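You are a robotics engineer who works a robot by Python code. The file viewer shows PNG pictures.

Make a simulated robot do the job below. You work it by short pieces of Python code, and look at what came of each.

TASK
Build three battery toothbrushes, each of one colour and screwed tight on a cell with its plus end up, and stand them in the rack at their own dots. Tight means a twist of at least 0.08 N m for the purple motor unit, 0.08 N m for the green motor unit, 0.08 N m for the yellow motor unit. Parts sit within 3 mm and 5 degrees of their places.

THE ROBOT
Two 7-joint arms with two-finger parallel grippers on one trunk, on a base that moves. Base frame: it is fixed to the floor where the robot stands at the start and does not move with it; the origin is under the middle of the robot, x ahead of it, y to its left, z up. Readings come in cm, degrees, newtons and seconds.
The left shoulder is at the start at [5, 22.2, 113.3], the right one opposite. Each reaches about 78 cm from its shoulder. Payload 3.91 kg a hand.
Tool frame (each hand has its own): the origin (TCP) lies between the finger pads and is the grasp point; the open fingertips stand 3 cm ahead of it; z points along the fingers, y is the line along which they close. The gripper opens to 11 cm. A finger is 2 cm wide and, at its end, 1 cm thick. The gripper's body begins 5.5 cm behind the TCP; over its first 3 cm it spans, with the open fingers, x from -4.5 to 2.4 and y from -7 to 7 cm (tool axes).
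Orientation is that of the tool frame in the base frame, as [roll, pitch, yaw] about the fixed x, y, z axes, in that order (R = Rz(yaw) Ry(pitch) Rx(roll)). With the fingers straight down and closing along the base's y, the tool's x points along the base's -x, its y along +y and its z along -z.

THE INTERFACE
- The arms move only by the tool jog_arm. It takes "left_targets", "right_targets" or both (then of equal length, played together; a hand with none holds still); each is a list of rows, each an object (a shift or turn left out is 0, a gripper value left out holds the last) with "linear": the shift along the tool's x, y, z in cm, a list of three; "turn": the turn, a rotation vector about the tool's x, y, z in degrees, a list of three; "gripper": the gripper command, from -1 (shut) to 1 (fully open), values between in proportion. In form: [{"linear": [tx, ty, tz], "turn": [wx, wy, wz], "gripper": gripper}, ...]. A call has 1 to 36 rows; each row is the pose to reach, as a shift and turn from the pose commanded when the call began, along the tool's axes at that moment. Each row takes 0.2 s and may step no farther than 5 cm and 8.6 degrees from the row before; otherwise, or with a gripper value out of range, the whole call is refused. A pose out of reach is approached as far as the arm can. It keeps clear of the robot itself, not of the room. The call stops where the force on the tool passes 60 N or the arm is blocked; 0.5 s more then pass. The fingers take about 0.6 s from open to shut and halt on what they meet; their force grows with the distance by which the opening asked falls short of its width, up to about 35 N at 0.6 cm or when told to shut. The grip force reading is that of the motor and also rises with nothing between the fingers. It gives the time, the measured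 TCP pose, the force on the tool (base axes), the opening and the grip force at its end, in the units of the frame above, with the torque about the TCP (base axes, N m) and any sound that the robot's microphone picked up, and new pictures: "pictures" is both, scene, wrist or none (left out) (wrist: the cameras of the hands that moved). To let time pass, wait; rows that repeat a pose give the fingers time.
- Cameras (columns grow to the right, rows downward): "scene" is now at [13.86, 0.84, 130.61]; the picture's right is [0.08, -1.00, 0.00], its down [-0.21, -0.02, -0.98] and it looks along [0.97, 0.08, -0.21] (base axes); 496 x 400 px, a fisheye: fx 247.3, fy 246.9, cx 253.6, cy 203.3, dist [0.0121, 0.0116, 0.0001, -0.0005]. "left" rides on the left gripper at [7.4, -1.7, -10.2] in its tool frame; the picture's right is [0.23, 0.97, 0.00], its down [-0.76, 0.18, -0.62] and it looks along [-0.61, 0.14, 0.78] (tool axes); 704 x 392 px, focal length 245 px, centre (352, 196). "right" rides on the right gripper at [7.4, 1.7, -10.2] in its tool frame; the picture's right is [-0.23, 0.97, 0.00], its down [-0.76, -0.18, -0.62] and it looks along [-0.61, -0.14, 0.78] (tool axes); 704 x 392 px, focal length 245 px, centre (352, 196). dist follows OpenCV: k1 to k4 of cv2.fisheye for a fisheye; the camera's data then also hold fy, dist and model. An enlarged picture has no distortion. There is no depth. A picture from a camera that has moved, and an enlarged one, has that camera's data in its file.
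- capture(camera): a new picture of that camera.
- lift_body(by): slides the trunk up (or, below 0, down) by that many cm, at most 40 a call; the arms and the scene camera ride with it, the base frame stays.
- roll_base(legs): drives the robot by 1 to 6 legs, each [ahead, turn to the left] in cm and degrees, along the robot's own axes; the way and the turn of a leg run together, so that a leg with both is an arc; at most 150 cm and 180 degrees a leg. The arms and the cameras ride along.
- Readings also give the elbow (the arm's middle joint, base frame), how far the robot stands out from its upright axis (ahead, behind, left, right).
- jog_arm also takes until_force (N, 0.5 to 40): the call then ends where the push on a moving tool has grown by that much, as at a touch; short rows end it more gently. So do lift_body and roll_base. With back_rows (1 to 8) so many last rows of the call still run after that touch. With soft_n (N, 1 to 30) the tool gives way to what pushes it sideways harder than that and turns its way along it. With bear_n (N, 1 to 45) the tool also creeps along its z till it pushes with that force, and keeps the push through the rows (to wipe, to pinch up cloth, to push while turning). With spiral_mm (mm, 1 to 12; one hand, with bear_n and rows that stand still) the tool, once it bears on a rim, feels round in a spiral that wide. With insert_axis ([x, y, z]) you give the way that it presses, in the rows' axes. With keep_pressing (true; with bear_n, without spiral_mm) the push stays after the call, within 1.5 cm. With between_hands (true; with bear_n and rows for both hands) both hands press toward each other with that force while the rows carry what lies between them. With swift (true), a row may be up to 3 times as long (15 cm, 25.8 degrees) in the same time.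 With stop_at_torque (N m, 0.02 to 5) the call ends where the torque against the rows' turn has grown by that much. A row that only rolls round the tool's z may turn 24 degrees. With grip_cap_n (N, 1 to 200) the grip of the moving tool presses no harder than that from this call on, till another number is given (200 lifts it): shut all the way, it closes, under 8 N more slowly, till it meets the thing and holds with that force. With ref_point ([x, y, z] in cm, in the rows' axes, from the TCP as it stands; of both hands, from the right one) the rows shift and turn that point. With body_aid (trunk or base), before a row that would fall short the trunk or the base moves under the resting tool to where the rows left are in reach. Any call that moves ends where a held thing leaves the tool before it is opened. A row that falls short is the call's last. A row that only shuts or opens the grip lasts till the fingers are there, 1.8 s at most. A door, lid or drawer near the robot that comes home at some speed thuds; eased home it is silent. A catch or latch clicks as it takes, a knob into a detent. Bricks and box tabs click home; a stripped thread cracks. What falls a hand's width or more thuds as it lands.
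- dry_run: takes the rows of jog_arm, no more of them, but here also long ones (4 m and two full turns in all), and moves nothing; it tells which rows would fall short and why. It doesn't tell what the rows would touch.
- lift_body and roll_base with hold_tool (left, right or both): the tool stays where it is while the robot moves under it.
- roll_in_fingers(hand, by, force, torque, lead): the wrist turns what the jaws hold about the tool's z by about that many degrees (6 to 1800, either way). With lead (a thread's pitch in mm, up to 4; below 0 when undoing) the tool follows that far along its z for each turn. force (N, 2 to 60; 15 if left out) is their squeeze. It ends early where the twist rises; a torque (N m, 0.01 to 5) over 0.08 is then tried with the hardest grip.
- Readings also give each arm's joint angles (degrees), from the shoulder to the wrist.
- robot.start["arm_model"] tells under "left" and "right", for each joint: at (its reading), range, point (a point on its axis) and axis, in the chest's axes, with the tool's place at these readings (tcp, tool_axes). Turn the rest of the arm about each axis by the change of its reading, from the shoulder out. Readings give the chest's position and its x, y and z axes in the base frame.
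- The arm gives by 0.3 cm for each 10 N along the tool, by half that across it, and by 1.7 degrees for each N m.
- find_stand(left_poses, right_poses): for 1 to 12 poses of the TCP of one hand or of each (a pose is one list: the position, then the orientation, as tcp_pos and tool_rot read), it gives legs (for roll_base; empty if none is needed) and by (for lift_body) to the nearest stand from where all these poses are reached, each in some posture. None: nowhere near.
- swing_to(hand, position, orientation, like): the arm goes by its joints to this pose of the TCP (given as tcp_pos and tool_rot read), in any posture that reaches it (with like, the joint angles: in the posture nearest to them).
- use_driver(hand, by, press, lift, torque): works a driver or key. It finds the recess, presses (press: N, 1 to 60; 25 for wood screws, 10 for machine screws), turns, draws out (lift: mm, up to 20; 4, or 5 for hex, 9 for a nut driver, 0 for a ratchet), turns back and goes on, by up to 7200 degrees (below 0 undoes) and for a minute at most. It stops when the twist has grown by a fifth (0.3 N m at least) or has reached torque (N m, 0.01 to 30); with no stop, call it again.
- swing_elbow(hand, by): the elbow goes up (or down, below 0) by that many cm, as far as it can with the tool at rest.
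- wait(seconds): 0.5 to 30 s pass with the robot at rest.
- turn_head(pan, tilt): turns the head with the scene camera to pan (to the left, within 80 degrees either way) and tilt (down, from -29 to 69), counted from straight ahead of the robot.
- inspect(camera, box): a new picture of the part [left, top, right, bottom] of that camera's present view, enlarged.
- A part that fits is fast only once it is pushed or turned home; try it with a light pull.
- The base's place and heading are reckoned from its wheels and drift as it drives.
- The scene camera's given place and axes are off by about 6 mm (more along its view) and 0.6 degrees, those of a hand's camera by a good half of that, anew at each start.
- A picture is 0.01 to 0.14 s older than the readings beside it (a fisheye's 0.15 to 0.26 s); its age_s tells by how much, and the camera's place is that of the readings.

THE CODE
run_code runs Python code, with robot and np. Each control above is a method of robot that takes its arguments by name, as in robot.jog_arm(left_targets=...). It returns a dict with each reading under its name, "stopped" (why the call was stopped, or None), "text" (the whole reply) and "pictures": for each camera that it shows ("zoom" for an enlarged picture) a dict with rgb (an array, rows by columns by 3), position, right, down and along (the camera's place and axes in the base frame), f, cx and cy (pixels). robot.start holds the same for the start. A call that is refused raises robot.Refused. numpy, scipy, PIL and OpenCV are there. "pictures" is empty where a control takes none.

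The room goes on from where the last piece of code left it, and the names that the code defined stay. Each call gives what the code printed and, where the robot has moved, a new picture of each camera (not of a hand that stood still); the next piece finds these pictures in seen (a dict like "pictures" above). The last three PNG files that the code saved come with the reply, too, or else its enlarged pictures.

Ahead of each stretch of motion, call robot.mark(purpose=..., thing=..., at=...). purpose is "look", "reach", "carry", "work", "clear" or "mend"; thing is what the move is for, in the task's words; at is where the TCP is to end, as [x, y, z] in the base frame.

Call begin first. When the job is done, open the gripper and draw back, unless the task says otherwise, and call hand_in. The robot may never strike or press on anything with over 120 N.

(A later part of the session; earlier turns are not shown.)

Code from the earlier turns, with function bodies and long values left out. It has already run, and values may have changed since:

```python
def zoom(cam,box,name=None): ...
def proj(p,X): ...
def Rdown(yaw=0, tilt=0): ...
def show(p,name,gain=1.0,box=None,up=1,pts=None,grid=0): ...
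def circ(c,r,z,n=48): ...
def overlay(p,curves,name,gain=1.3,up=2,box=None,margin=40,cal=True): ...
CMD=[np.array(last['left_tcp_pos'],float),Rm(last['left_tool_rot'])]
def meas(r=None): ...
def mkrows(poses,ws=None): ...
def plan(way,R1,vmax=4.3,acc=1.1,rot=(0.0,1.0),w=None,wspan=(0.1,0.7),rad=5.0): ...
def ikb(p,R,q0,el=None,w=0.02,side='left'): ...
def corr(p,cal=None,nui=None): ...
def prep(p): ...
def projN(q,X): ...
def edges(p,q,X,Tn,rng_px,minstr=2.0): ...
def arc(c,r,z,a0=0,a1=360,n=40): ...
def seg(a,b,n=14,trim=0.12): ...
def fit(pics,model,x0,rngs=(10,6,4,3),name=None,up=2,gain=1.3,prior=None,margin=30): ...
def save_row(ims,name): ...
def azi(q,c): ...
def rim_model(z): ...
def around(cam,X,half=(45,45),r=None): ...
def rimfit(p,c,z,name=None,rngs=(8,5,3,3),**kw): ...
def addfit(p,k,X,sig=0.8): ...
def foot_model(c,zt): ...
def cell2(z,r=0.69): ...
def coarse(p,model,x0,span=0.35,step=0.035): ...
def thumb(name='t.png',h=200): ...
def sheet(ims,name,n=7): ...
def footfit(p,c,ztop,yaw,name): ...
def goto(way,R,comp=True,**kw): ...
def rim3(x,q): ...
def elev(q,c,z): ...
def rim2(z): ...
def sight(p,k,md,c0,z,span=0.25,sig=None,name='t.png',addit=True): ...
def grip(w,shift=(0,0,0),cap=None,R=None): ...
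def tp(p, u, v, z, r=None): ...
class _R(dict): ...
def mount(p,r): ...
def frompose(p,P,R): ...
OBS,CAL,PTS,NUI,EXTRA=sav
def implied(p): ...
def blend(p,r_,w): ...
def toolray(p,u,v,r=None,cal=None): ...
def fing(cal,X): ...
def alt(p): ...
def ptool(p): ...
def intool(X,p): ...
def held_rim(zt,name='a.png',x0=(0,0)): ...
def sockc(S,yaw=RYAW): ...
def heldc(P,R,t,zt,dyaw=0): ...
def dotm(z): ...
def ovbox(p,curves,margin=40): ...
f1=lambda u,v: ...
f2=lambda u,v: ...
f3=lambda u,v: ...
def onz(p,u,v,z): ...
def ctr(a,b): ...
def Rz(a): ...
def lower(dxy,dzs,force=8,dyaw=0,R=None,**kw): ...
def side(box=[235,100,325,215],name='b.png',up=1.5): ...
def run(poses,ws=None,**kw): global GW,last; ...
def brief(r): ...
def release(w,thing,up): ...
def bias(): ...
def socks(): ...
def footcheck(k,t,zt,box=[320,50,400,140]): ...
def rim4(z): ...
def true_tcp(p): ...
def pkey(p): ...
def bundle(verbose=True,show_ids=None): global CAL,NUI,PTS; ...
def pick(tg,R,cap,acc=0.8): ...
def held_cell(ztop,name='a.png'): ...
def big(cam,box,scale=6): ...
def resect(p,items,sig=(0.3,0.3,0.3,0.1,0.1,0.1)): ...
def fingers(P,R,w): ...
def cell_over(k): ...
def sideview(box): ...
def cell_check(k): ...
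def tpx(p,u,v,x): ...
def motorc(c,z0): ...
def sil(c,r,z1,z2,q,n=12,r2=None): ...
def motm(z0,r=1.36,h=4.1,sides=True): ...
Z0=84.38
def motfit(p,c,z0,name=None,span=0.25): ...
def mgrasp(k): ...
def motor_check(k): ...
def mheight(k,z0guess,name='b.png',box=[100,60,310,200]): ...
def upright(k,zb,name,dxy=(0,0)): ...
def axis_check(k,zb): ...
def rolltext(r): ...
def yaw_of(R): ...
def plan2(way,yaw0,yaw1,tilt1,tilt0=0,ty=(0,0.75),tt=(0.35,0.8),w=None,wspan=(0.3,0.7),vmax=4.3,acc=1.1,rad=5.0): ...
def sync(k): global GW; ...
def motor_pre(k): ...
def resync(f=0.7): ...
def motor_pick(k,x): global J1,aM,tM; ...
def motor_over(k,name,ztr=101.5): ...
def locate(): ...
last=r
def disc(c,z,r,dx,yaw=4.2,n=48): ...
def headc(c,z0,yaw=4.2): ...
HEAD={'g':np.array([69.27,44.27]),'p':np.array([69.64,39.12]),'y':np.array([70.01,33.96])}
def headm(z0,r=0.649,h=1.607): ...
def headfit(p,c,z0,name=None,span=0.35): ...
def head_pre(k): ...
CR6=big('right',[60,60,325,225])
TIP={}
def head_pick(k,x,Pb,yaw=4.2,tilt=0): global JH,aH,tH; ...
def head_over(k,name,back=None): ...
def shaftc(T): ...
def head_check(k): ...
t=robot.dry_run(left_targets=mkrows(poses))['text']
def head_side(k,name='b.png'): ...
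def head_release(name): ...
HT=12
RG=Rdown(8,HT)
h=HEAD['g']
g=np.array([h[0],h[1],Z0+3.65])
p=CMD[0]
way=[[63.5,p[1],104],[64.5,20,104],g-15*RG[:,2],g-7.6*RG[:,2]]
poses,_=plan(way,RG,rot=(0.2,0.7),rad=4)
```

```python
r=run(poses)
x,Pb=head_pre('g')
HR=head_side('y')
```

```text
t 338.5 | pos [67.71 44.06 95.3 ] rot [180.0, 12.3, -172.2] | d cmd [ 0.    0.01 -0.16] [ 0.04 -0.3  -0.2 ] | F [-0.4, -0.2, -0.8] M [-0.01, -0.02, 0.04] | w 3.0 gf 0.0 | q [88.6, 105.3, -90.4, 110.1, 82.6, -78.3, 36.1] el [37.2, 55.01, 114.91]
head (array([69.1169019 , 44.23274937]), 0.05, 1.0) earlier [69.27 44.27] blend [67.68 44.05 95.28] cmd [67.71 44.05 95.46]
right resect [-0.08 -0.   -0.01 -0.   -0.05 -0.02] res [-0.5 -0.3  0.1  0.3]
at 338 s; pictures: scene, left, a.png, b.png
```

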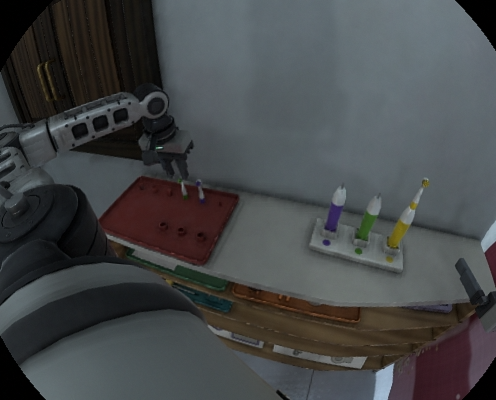

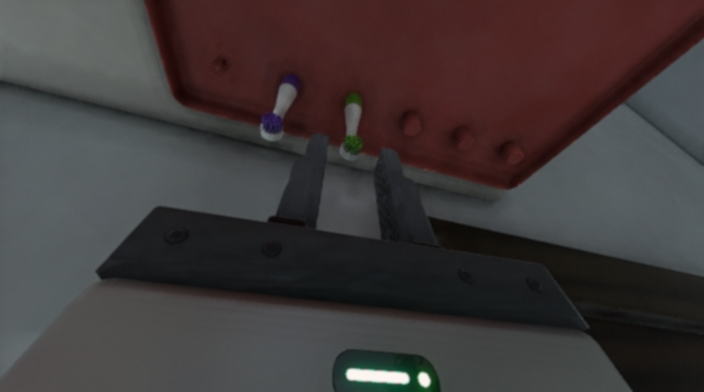

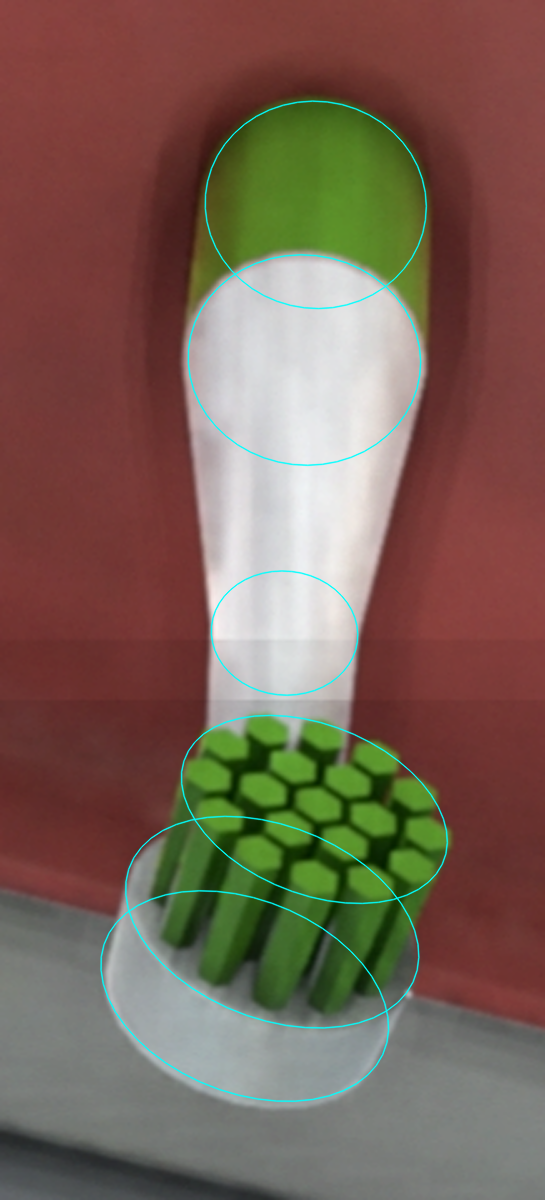

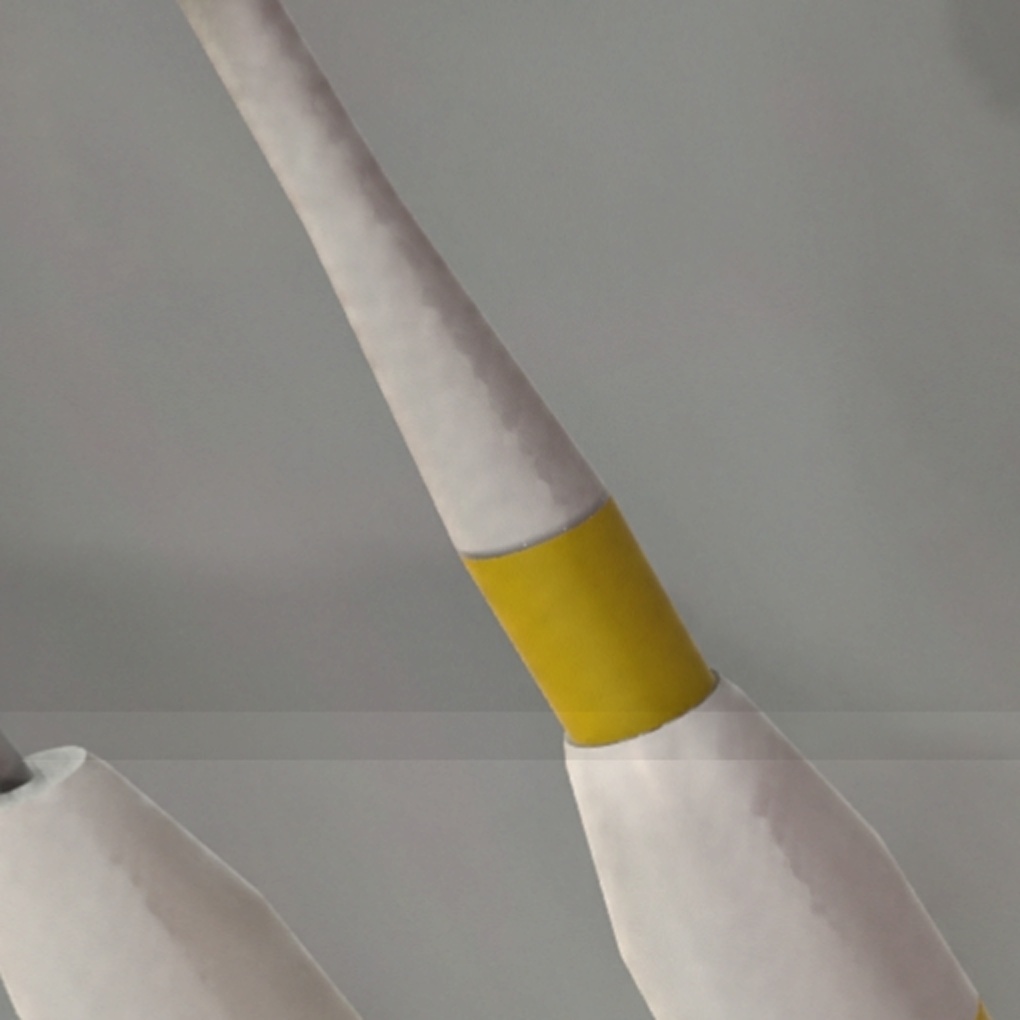

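```python
resync(0.6)
r=head_pick('g',x+[-0.02,0],Pb,yaw=8,tilt=HT)
if r['stopped'] is None and 1.1<r['left_gripper_width']<1.4:
    T=TIP['g'];Rr=Rdown(0,HT);Rtrue=Rz(-8)@implied(JH)[1]
    tg=np.array([T[0],T[1],T[2]+0.55])-Rtrue@tH
    robot.mark(purpose='carry',thing='green brush head',at=[tg[0],tg[1],tg[2]-1.9])
    p=CMD[0];way=[[p[0],p[1],96],[p[0]-1,p[1]-8,105.6],[tg[0],tg[1],105.8],tg]
    poses,_=plan(way,Rr,rot=(0.35,0.8),rad=5)
    print([P_.round(1).tolist() for P_,R_ in poses])
    r=run(poses)
    def head_check(k):
        T=TIP[k];Pt,Rt,ob=locate()
        H1=big('left',[310,90,400,200]);u,v=proj(corr(CR6),T)/6+[60,60];HR=sideview([int(u-55),int(v-55),int(u+35),int(v+30)])
        b=Pt+Rt@tH;ax=Rt@aH
        cv=[circ(b,0.649,b[2]),circ(b+ax*1.607,0.649,b[2]+1.607)]+shaftc(T)
        overlay(H1,cv,'a.png',up=3,margin=50,gain=1.6);overlay(HR,cv,'b.png',up=3.5,gain=1.6,margin=50)
        print('shift',(T-b).round(3),'axis',ax.round(4));return T-b,Pt,Rt,H1,HR
    d,Pt,Rt,H1,HR=head_check('g')
```

```text
t 342.1 | pos [69.15 43.99 88.07] rot [-180.0, 11.6, -171.6] | d cmd [ 0.03 -0.25  0.09] [-0.06  0.4   0.4 ] | F [1.2, 0.0, 0.0] M [-0.01, 0.04, 0.02] | w 3.0 gf 0.1 | q [82.1, 100.2, -98.7, 104.3, 79.9, -64.3, 37.9] el [39.76, 53.96, 115.09]
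t 342.6 | pos [69.14 43.98 88.05] rot [-180.0, 11.5, -171.6] | d cmd [ 0.02 -0.26  0.07] [-0.07  0.49  0.4 ] | F [0.6, -0.2, -0.1] M [-0.01, -0.03, -0.01] | w 1.23 gf 35.1 | q [82.1, 100.2, -98.6, 104.3, 79.9, -64.3, 37.9] el [39.76, 53.96, 115.09]
(array([69.2750142 , 44.05875442]), 0.44, 0.98)
bottom in tool [0.608 0.011 3.633] axis [-0.2002 -0.001  -0.9797]
[[69.1, 44.2, 88.7], [69.1, 44.2, 90.5], [69.1, 44.1, 93.3], [69.0, 42.9, 96.9], [68.7, 40.7, 100.3], [68.4, 38.0, 103.2], [68.2, 34.4, 105.2], [68.3, 30.4, 105.6], [68.5, 26.4, 105.7], [68.6, 22.3, 105.7], [68.8, 18.2, 105.7], [68.9, 14.2, 105.7], [69.1, 10.1, 105.7], [69.2, 6.1, 105.8], [69.4, 2.3, 105.8], [69.5, -0.3, 105.5], [69.5, -1.5, 104.5], [69.5, -1.5, 103.9]]
t 346.5 | pos [ 69.59  -1.57 104.05] rot [-179.9, 11.8, 180.0] | d cmd [ 0.07 -0.08  0.16] [-0.1   0.2  -0.02] | F [0.1, -0.5, -0.7] M [0.03, 0.01, -0.02] | w 1.23 gf 35.3 | q [97.2, 28.1, -85.6, 89.5, 84.5, -96.4, 83.2] el [61.24, 26.49, 118.28]
left resect [-0.04  0.08 -0.03 -0.01  0.01 -0.01] res [-0.2  0.1  0.2 -0.1]
true [ 69.66  -1.59 104.12] blend [ 69.62  -1.57 104.03] cmd [ 69.52  -1.49 103.89]
right resect [-0.1  -0.01  0.    0.   -0.03 -0.03] res [-0.8 -0.6  0.4  0.6]
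shift [-0.161  0.103 -0.776] axis [-0.0043  0.0001  1.    ]
at 347 s; pictures: scene, left, c.png, a.png, b.png
```

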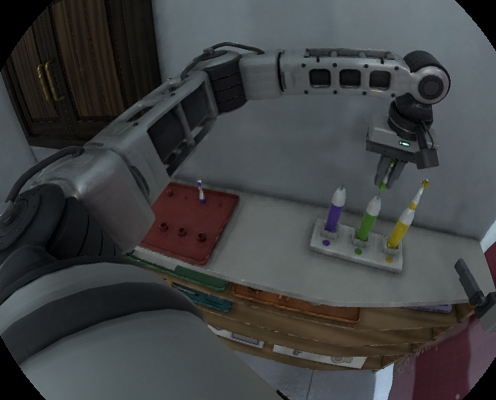

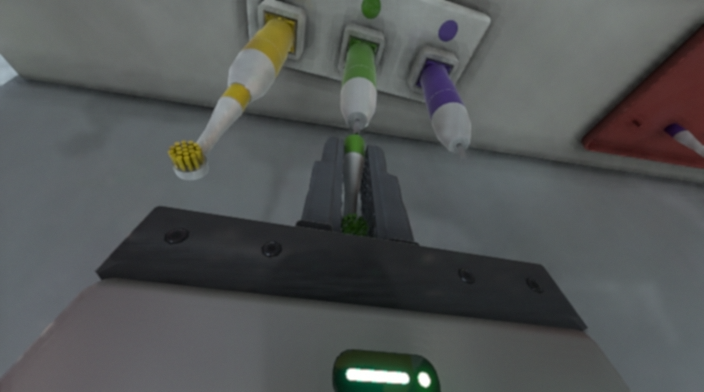

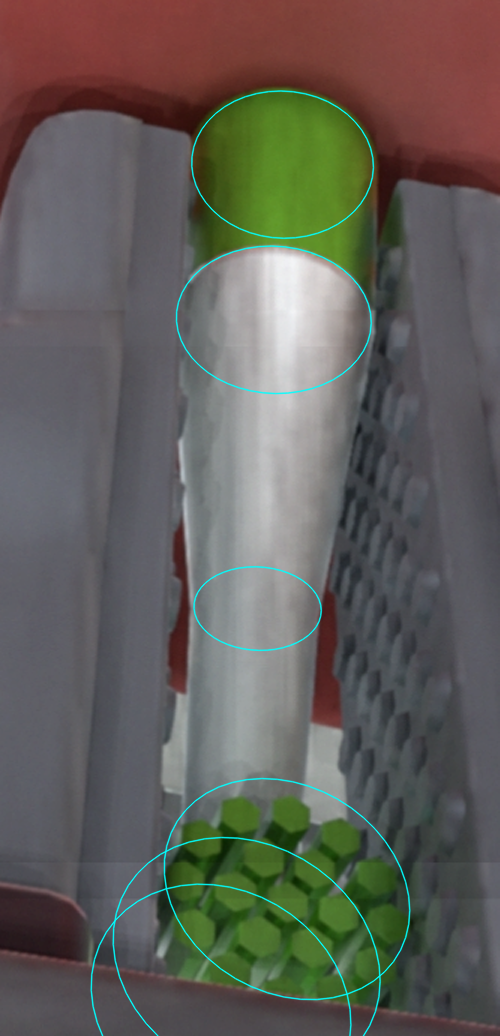

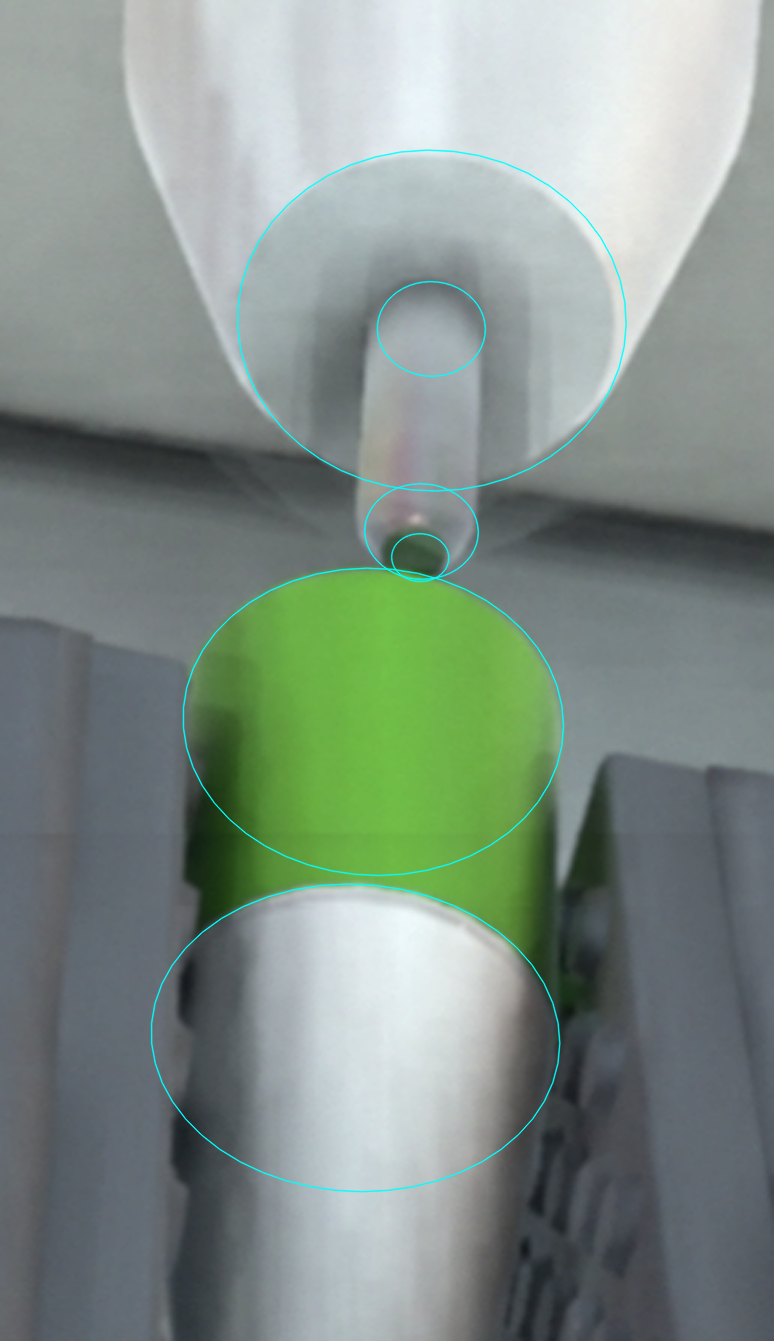

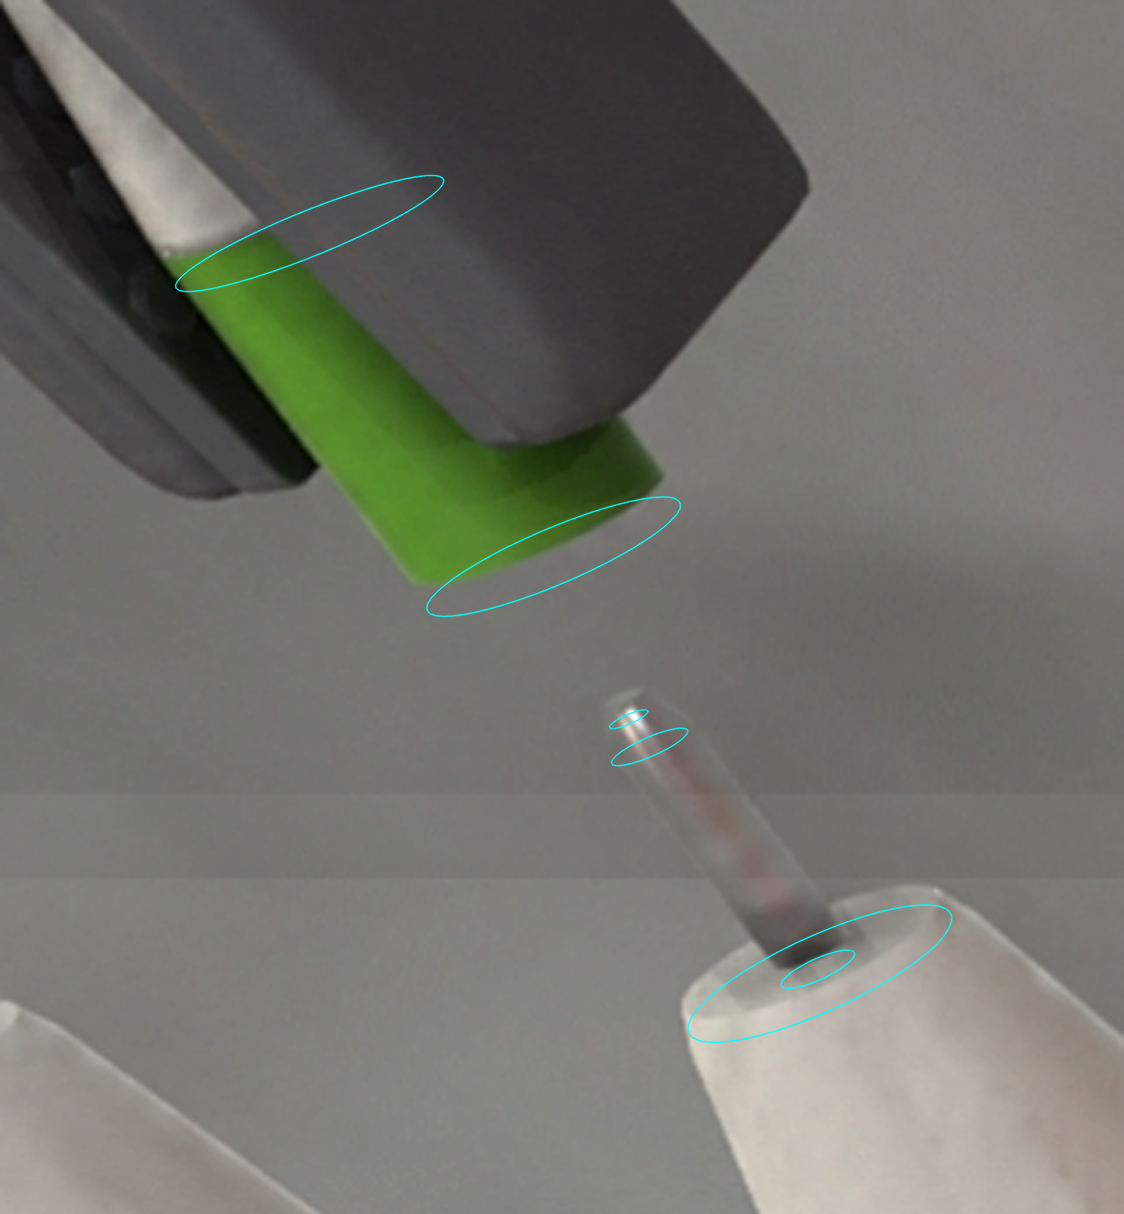

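```python
robot.mark(purpose='work',thing='green brush head',at=(CMD[0]+[-0.17,0.085,-2.1]).tolist())
r=lower((-0.17,0.085),[0.15,0.45,0.7,0.9,1.1,1.35,1.6,1.85,2.1,2.3,2.5,2.72],13)
HR=head_side('g')
```

```text
t 349.4 | pos [ 69.35  -1.42 101.97] rot [-179.5, 12.2, 180.0] | d cmd [ 0.   -0.02  0.8 ] [-0.49 -0.2  -0.1 ] | F [0.6, 0.4, 11.2] M [-0.01, 0.0, -0.03] | w 1.23 gf 34.7 | q [94.9, 29.0, -86.3, 91.5, 82.4, -94.4, 84.2] el [61.25, 26.92, 117.52]
   >> heard: snap
right resect [-0.05 -0.05  0.    0.04 -0.02  0.01] res [-0.6 -0.3  0.3  0.1]
at 349 s; pictures: scene, left, b.png
```

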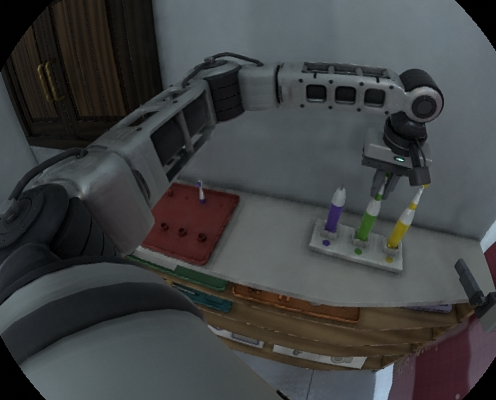

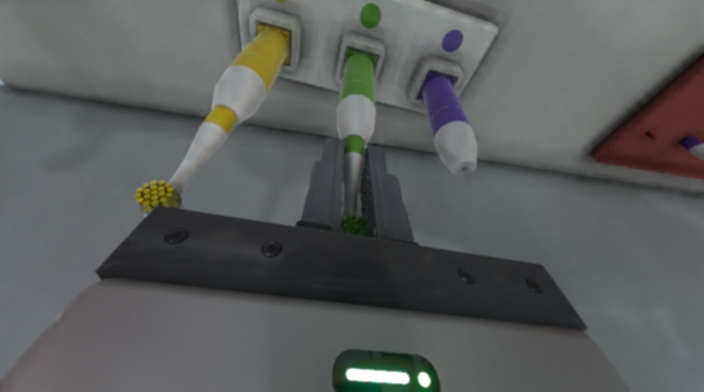

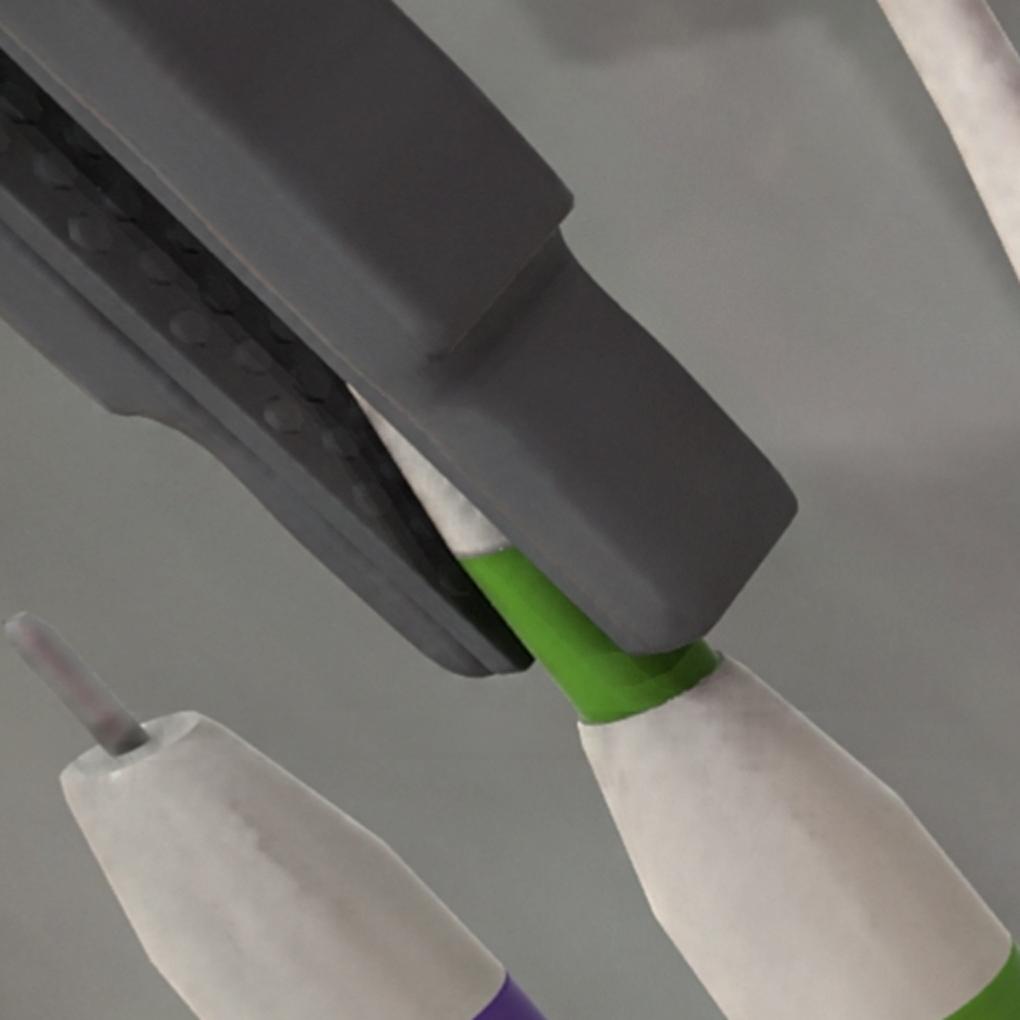

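```python
r=head_release('green brush head')
h=HEAD['p'];p=CMD[0]
robot.mark(purpose='reach',thing='purple brush head',at=[h[0],h[1],88.0])
way=[[63.3,p[1],104],[64.5,14,104],[h[0],h[1],103],[h[0],h[1],95.5]]
poses,_=plan(way,Rdown(4.2),rot=(0.25,0.75),rad=4)
print([P_.round(1).tolist() for P_,R_ in poses])
r=run(poses)
x,Pb=head_pre('p')
HR=head_side('g')
```

```text
t 350.1 | pos [ 69.46  -1.38 102.13] rot [-180.0, 12.0, 179.9] | d cmd [0.11 0.02 0.21] [-0.  -0.  -0.1] | F [-0.5, -0.2, 1.0] M [0.01, 0.02, 0.0] | w 3.03 gf 0.1 | q [95.0, 28.7, -86.2, 91.1, 82.6, -95.0, 84.1] el [61.09, 26.98, 117.01]
[[68.6, -1.4, 102.2], [66.9, -1.4, 102.8], [64.4, -0.5, 103.6], [63.7, 3.2, 104.0], [64.0, 7.4, 104.0], [64.3, 11.6, 104.0], [64.9, 15.7, 103.9], [65.7, 19.8, 103.8], [66.5, 23.9, 103.6], [67.4, 28.0, 103.4], [68.2, 32.1, 103.3], [69.0, 36.2, 103.0], [69.6, 38.9, 100.6], [69.6, 39.1, 97.9], [69.6, 39.1, 96.1], [69.6, 39.1, 95.5]]
t 353.7 | pos [69.69 39.12 95.55] rot [-180.0, 0.0, -175.5] | d cmd [0.05 0.   0.05] [-0.  -0.   0.3] | F [0.4, -0.5, 0.1] M [-0.01, -0.03, 0.01] | w 3.03 gf 0.0 | q [82.1, 91.4, -83.0, 100.7, 90.2, -89.0, 36.4] el [44.12, 52.71, 115.22]
head (array([69.63005777, 39.05599311]), 0.04, 1.0) earlier [69.64 39.12] blend [69.66 39.13 95.53] cmd [69.64 39.12 95.5 ]
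right resect [-0.03 -0.06  0.01  0.04 -0.01  0.  ] res [-0.4 -0.5  0.3  0.2]
at 354 s; pictures: scene, left, a.png, b.png
```

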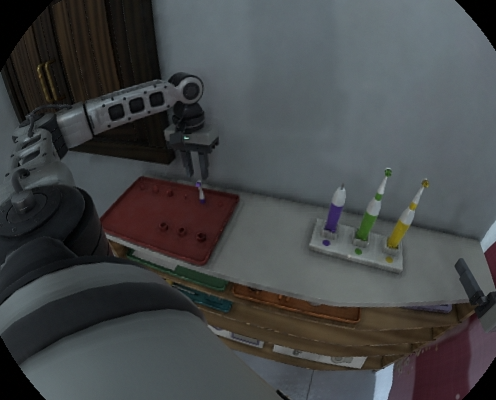

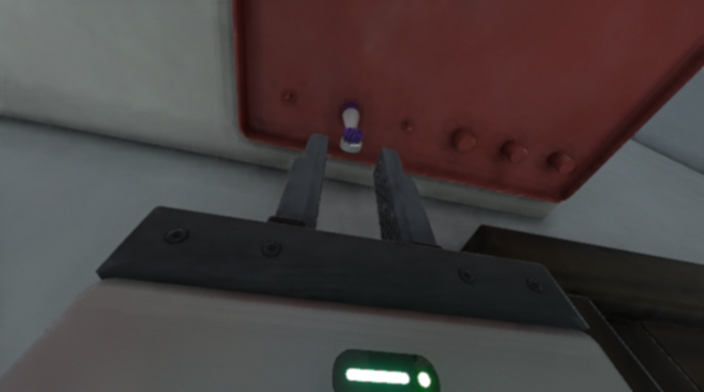

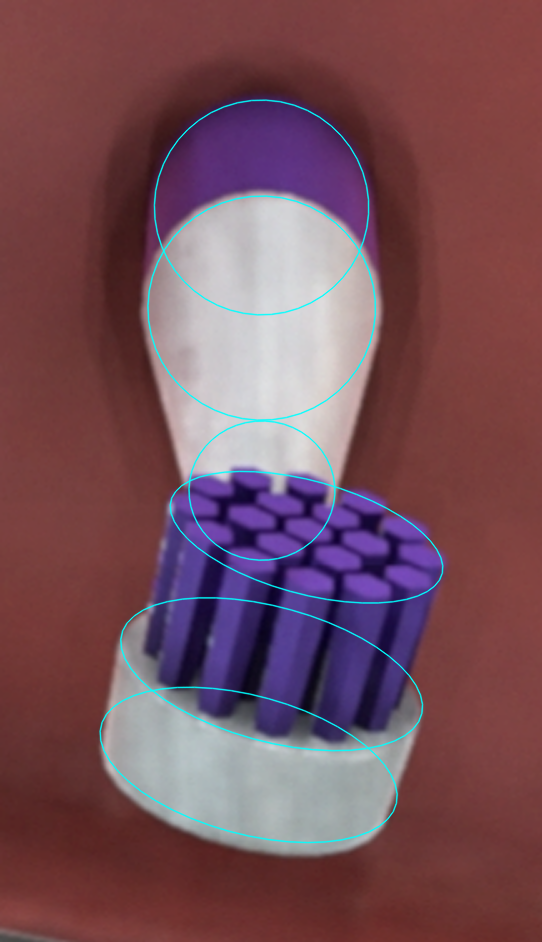

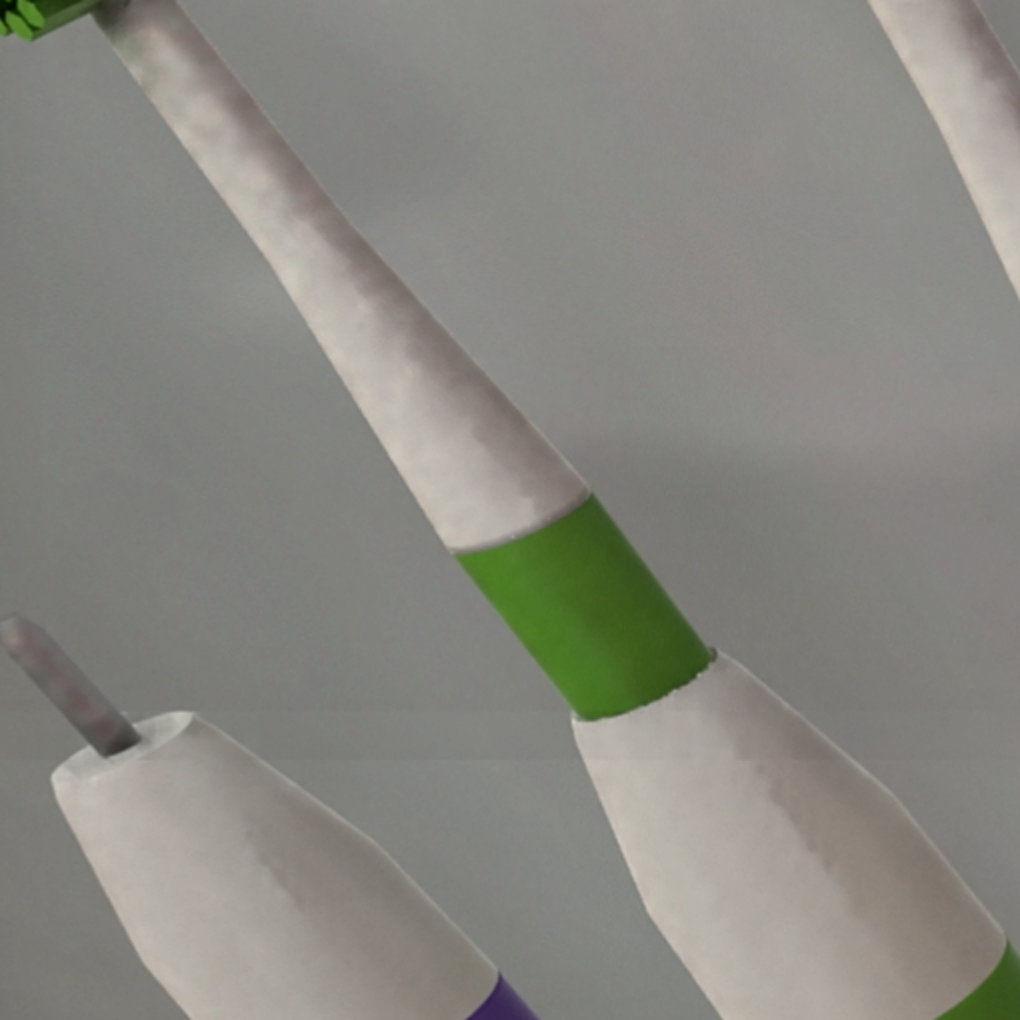

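```python
r=head_pick('p',x,Pb)
if r['stopped'] is None and 1.1<r['left_gripper_width']<1.4:
    poses=head_over('p','purple brush head');print([P_.round(1).tolist() for P_,R_ in poses[-6:]])
    r=run(poses);d,Pt,Rt,H1,HR=head_check('p')
```

```text
t 357.3 | pos [69.51 38.94 87.95] rot [-180.0, 0.0, -175.5] | d cmd [-0.1  -0.11 -0.03] [-0.  -0.   0.3] | F [0.0, 0.0, 0.0] M [0.0, 0.01, 0.0] | w 3.03 gf 0.0 | q [73.9, 89.4, -88.7, 98.9, 87.7, -75.3, 36.8] el [44.74, 51.98, 114.51]
t 358.0 | pos [69.51 38.93 87.94] rot [-180.0, -0.1, -175.5] | d cmd [-0.1  -0.12 -0.04] [-0.01  0.1   0.3 ] | F [0.1, 0.4, 0.0] M [-0.01, 0.02, -0.03] | w 1.21 gf 35.2 | q [73.8, 89.4, -88.7, 98.9, 87.7, -75.3, 36.8] el [44.74, 51.98, 114.51]
(array([69.54603024, 38.91379013]), 0.17, 0.93)
bottom in tool [-0.028 -0.006  3.549] axis [ 0.0019 -0.0016 -1.    ]
[[69.7, 17.4, 105.7], [69.7, 13.4, 105.8], [69.7, 9.7, 105.7], [69.7, 7.1, 105.4], [69.7, 6.0, 104.4], [69.7, 6.0, 103.7]]
t 361.5 | pos [ 69.89   5.91 104.01] rot [-180.0, -0.1, -179.9] | d cmd [ 0.21 -0.1   0.27] [-0.   0.1  0.1] | F [0.7, 0.1, -0.3] M [-0.03, -0.01, -0.03] | w 1.21 gf 34.7 | q [93.1, 39.6, -79.4, 91.0, 93.0, -102.5, 74.6] el [60.67, 32.57, 116.56]
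left resect [ 0.01 -0.09 -0.07  0.01  0.    0.  ] res [-0. -0.  0. -0.]
true [ 69.81   5.93 103.97] blend [ 69.92   5.94 103.97] cmd [ 69.68   6.01 103.74]
right resect [-0.03 -0.05  0.    0.04 -0.01  0.  ] res [-0.4 -0.5  0.2  0.2]
shift [-0.116  0.077 -0.778] axis [ 0.0015 -0.001   1.    ]
at 362 s; pictures: scene, left, c.png, a.png, b.png
```

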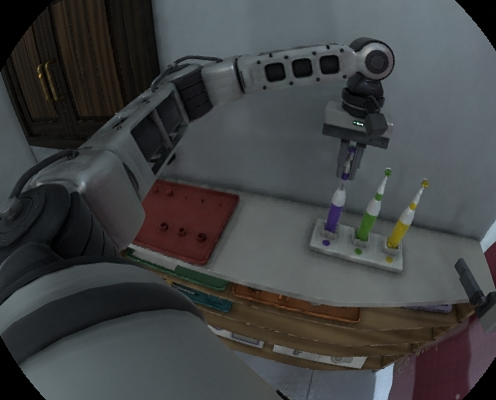

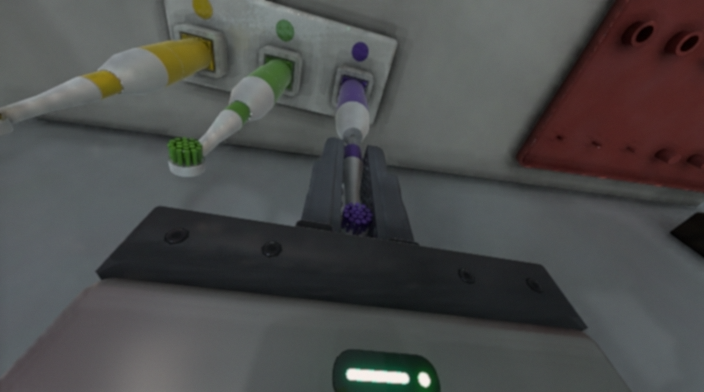

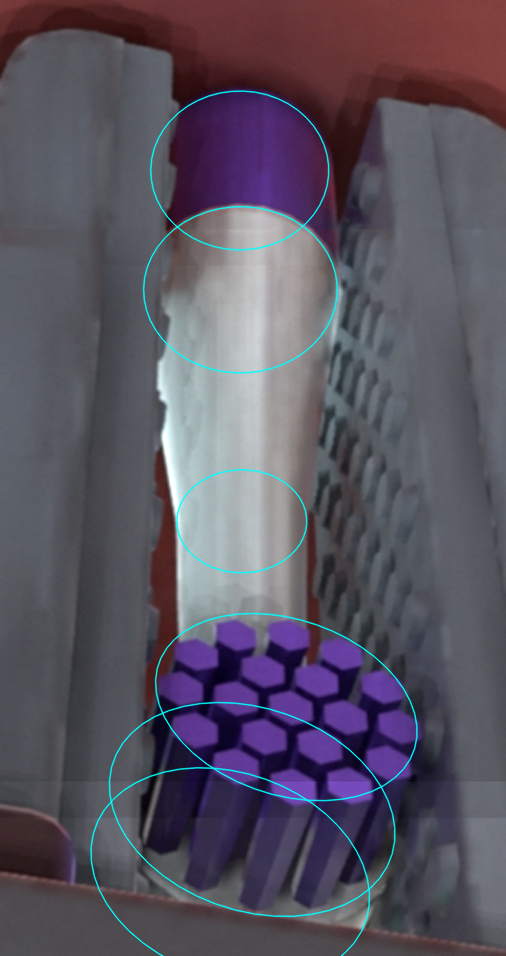

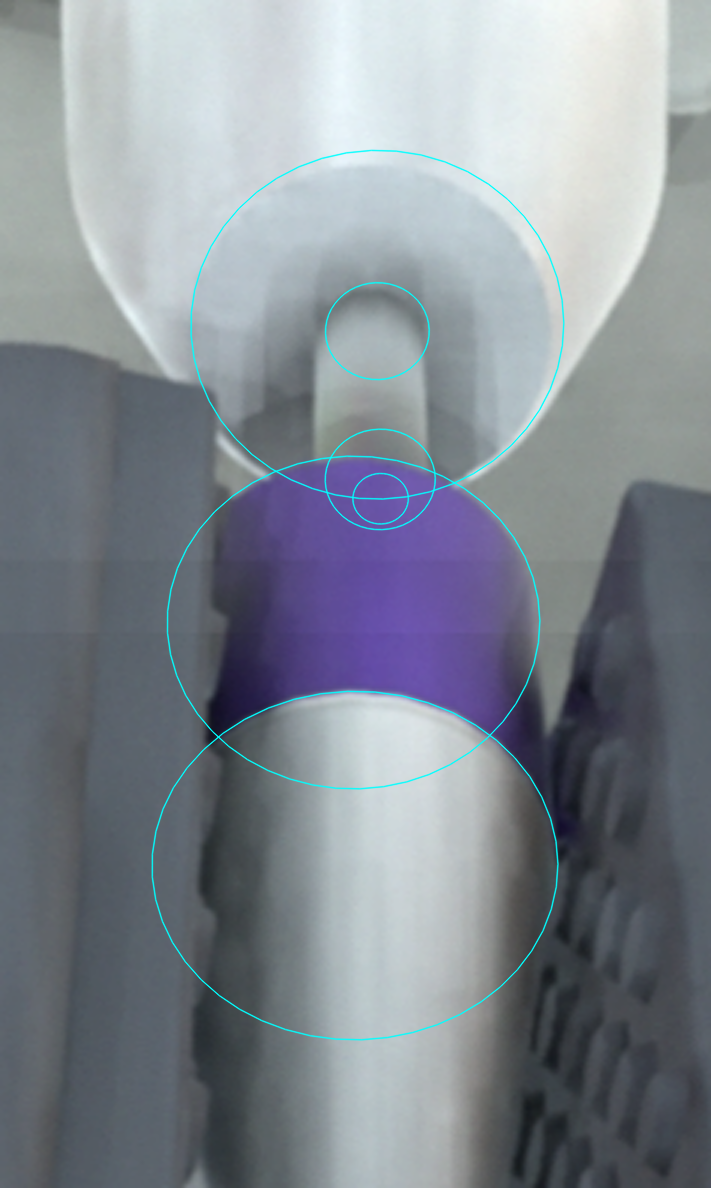

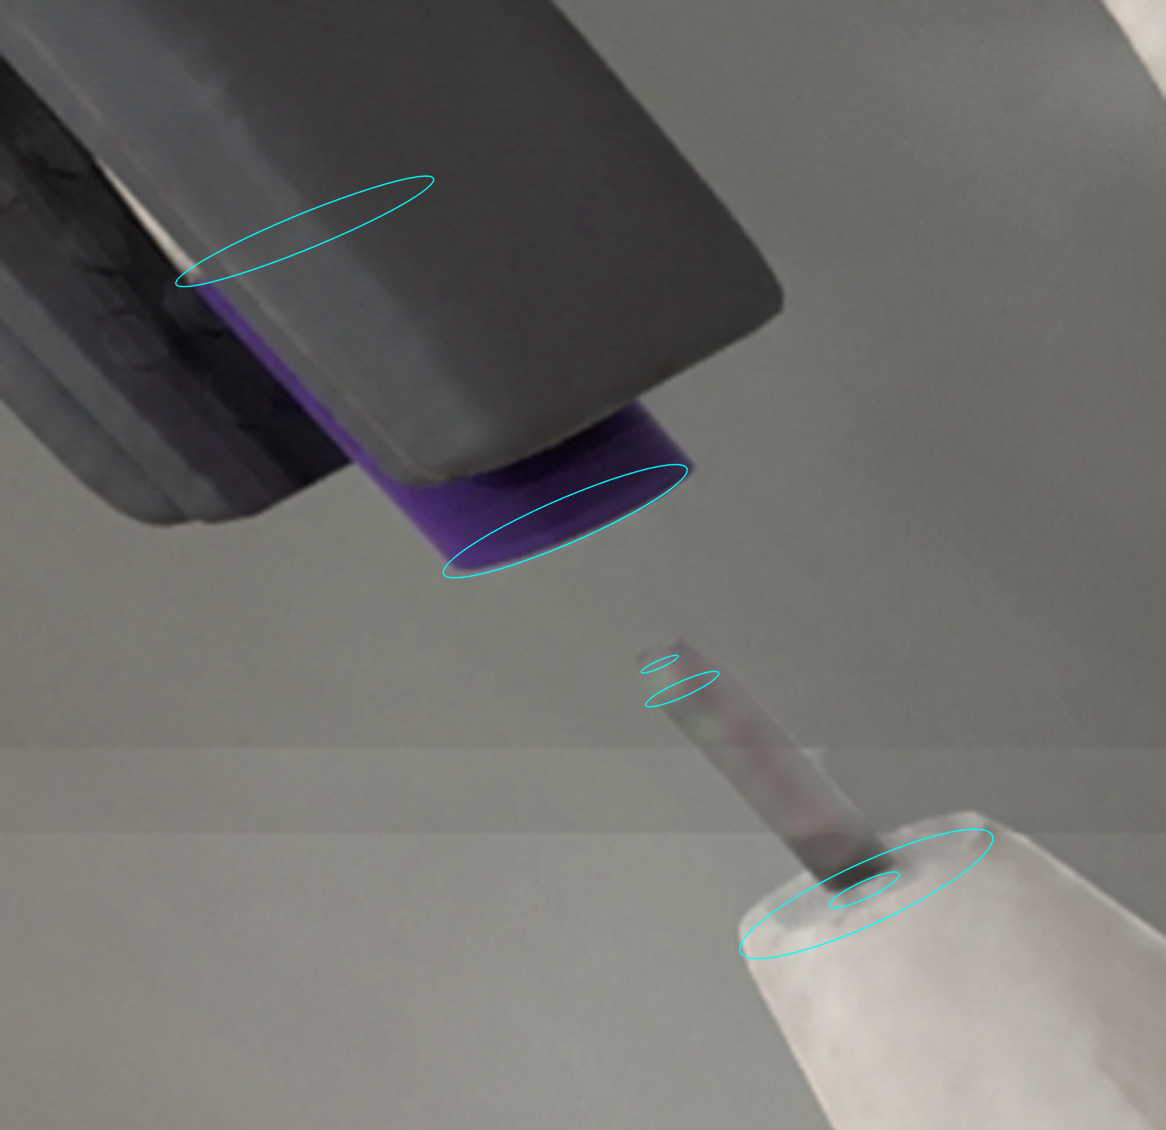

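```python
robot.mark(purpose='work',thing='purple brush head',at=(CMD[0]+[-0.115,0.05,-2.0]).tolist())
r=lower((-0.115,0.05),[0.15,0.45,0.7,0.9,1.1,1.35,1.6,1.85,2.1,2.3,2.5,2.68],13)
HR=head_side('p')
```

```text
t 364.7 | pos [ 69.7    5.92 101.87] rot [-179.8, 0.0, -180.0] | d cmd [ 0.13 -0.14  0.  ] [-0.2 -0.   0. ] | F [0.2, -0.1, 2.9] M [0.04, -0.03, -0.01] | w 1.21 gf 34.7 | q [90.8, 40.4, -79.9, 92.7, 91.1, -100.2, 74.9] el [60.53, 33.07, 115.54]
   >> heard: snap
   >> stopped in row 12 (left hand): the force on the tool changed by as much as was asked; the commanded pose now lies on the row's line, as far along as the tool got
right resect [-0.03 -0.04  0.01  0.03 -0.   -0.  ] res [-0.5 -0.4  0.3  0.2]
at 365 s; pictures: scene, left, b.png
```

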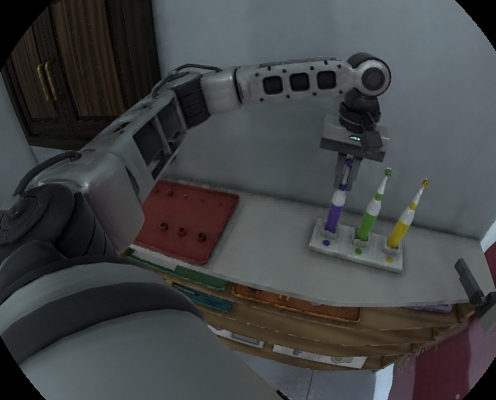

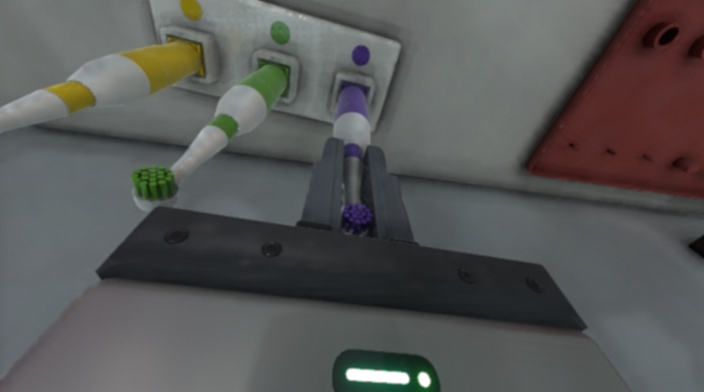

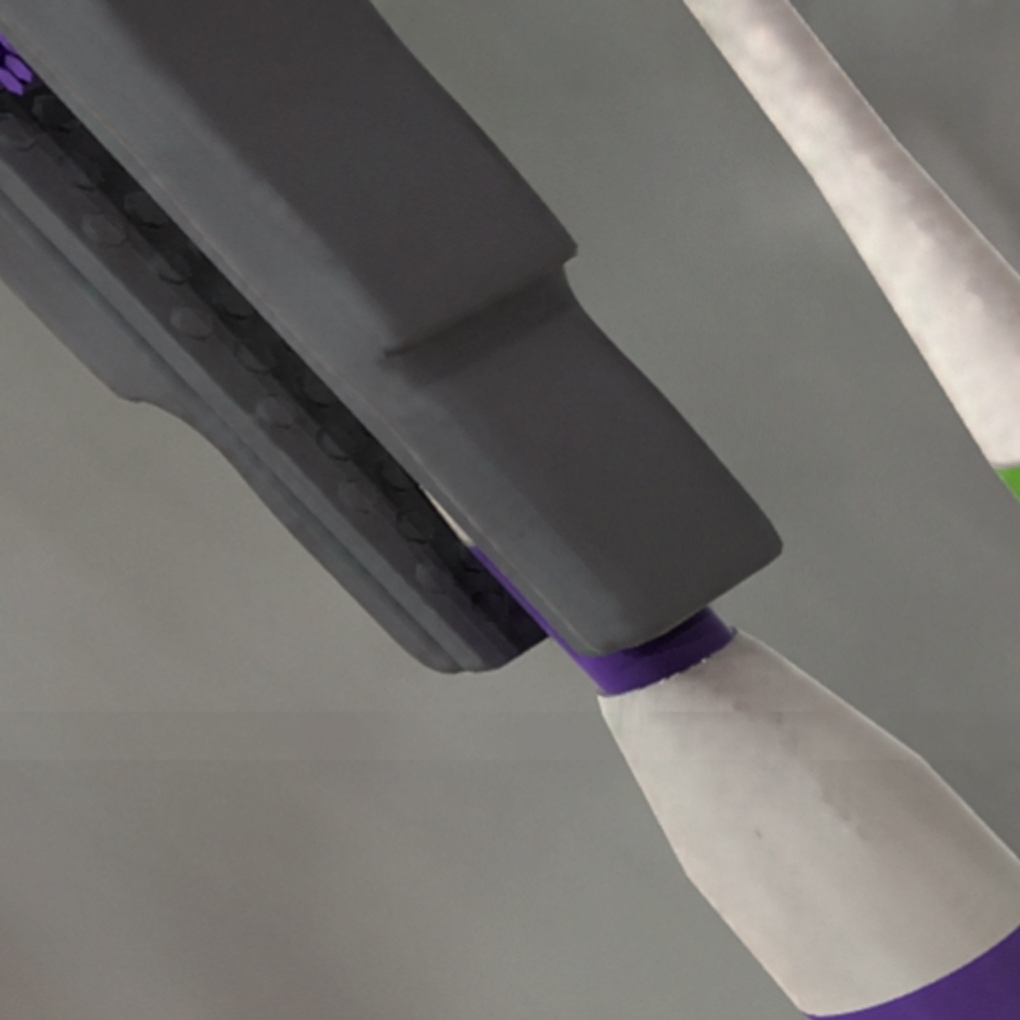

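```python
p=CMD[0].copy();end=[56,22,104]
robot.mark(purpose='clear',thing='purple toothbrush',at=end)
r=run([(p+[0,0,0.1],CMD[1].copy())],[3.0])
poses,ws=plan([[61,p[1],103.5],end],Rdown(0),w=11,wspan=(0.35,0.9),rad=4)
r=run(poses,ws)
KS7=zoom('scene',[305,155,440,280]);KS7['cam']='scene';KS7['tag']=last['clock']
CR7=big('right',[20,10,325,230])
resect(KS7,[('dy',dotm),('dg',dotm),('dp',dotm)],sig=(.05,.1,.1,.03,.03,.03));resect(CR7,[('dy',dotm),('dp',dotm)],sig=(.06,.06,.06,.08,.08,.08))
cv=[]
for k in 'pgy':
    T=PTS['R'+k];cv+=[circ(T,1.35,90.74),circ(T,1.35,94.92),circ(T,0.649,98.3),circ(T,0.649,99.9),np.array([[T[0],T[1],87.5],[T[0],T[1],105.4]])]
overlay(KS7,cv,'a.png',up=2.2,margin=60);overlay(CR7,cv,'b.png',up=1.0,gain=1.6,margin=110)
show(KS7,'c.png',1.3,up=2)
```

```text
t 365.2 | pos [ 69.65   5.91 101.9 ] rot [-179.8, 0.0, -180.0] | d cmd [ 0.08 -0.15 -0.07] [-0.2 -0.   0. ] | F [-0.8, -0.4, 0.1] M [0.01, 0.04, 0.0] | w 3.0 gf 0.0 | q [90.8, 40.4, -79.8, 92.9, 91.1, -100.3, 75.0] el [60.53, 33.07, 115.54]
t 367.6 | pos [ 56.06  21.97 103.93] rot [-179.9, 0.0, -179.9] | d cmd [ 0.06 -0.03 -0.07] [-0.1 -0.   0.1] | F [1.0, -0.3, -0.6] M [-0.03, 0.0, -0.02] | w 10.99 gf 0.0 | q [89.4, 78.3, -69.5, 135.3, 104.3, -103.8, 81.2] el [49.84, 49.22, 115.46]
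scene resect [-0.01 -0.01  0.02  0.   -0.    0.  ] res [-0.1 -0.1 -0.2 -0.  -0.2  0.1]
right resect [-0.04 -0.05  0.    0.04 -0.02 -0.  ] res [-0.5 -0.5  0.3  0.3]
at 368 s; pictures: scene, left, a.png, b.png, c.png
```

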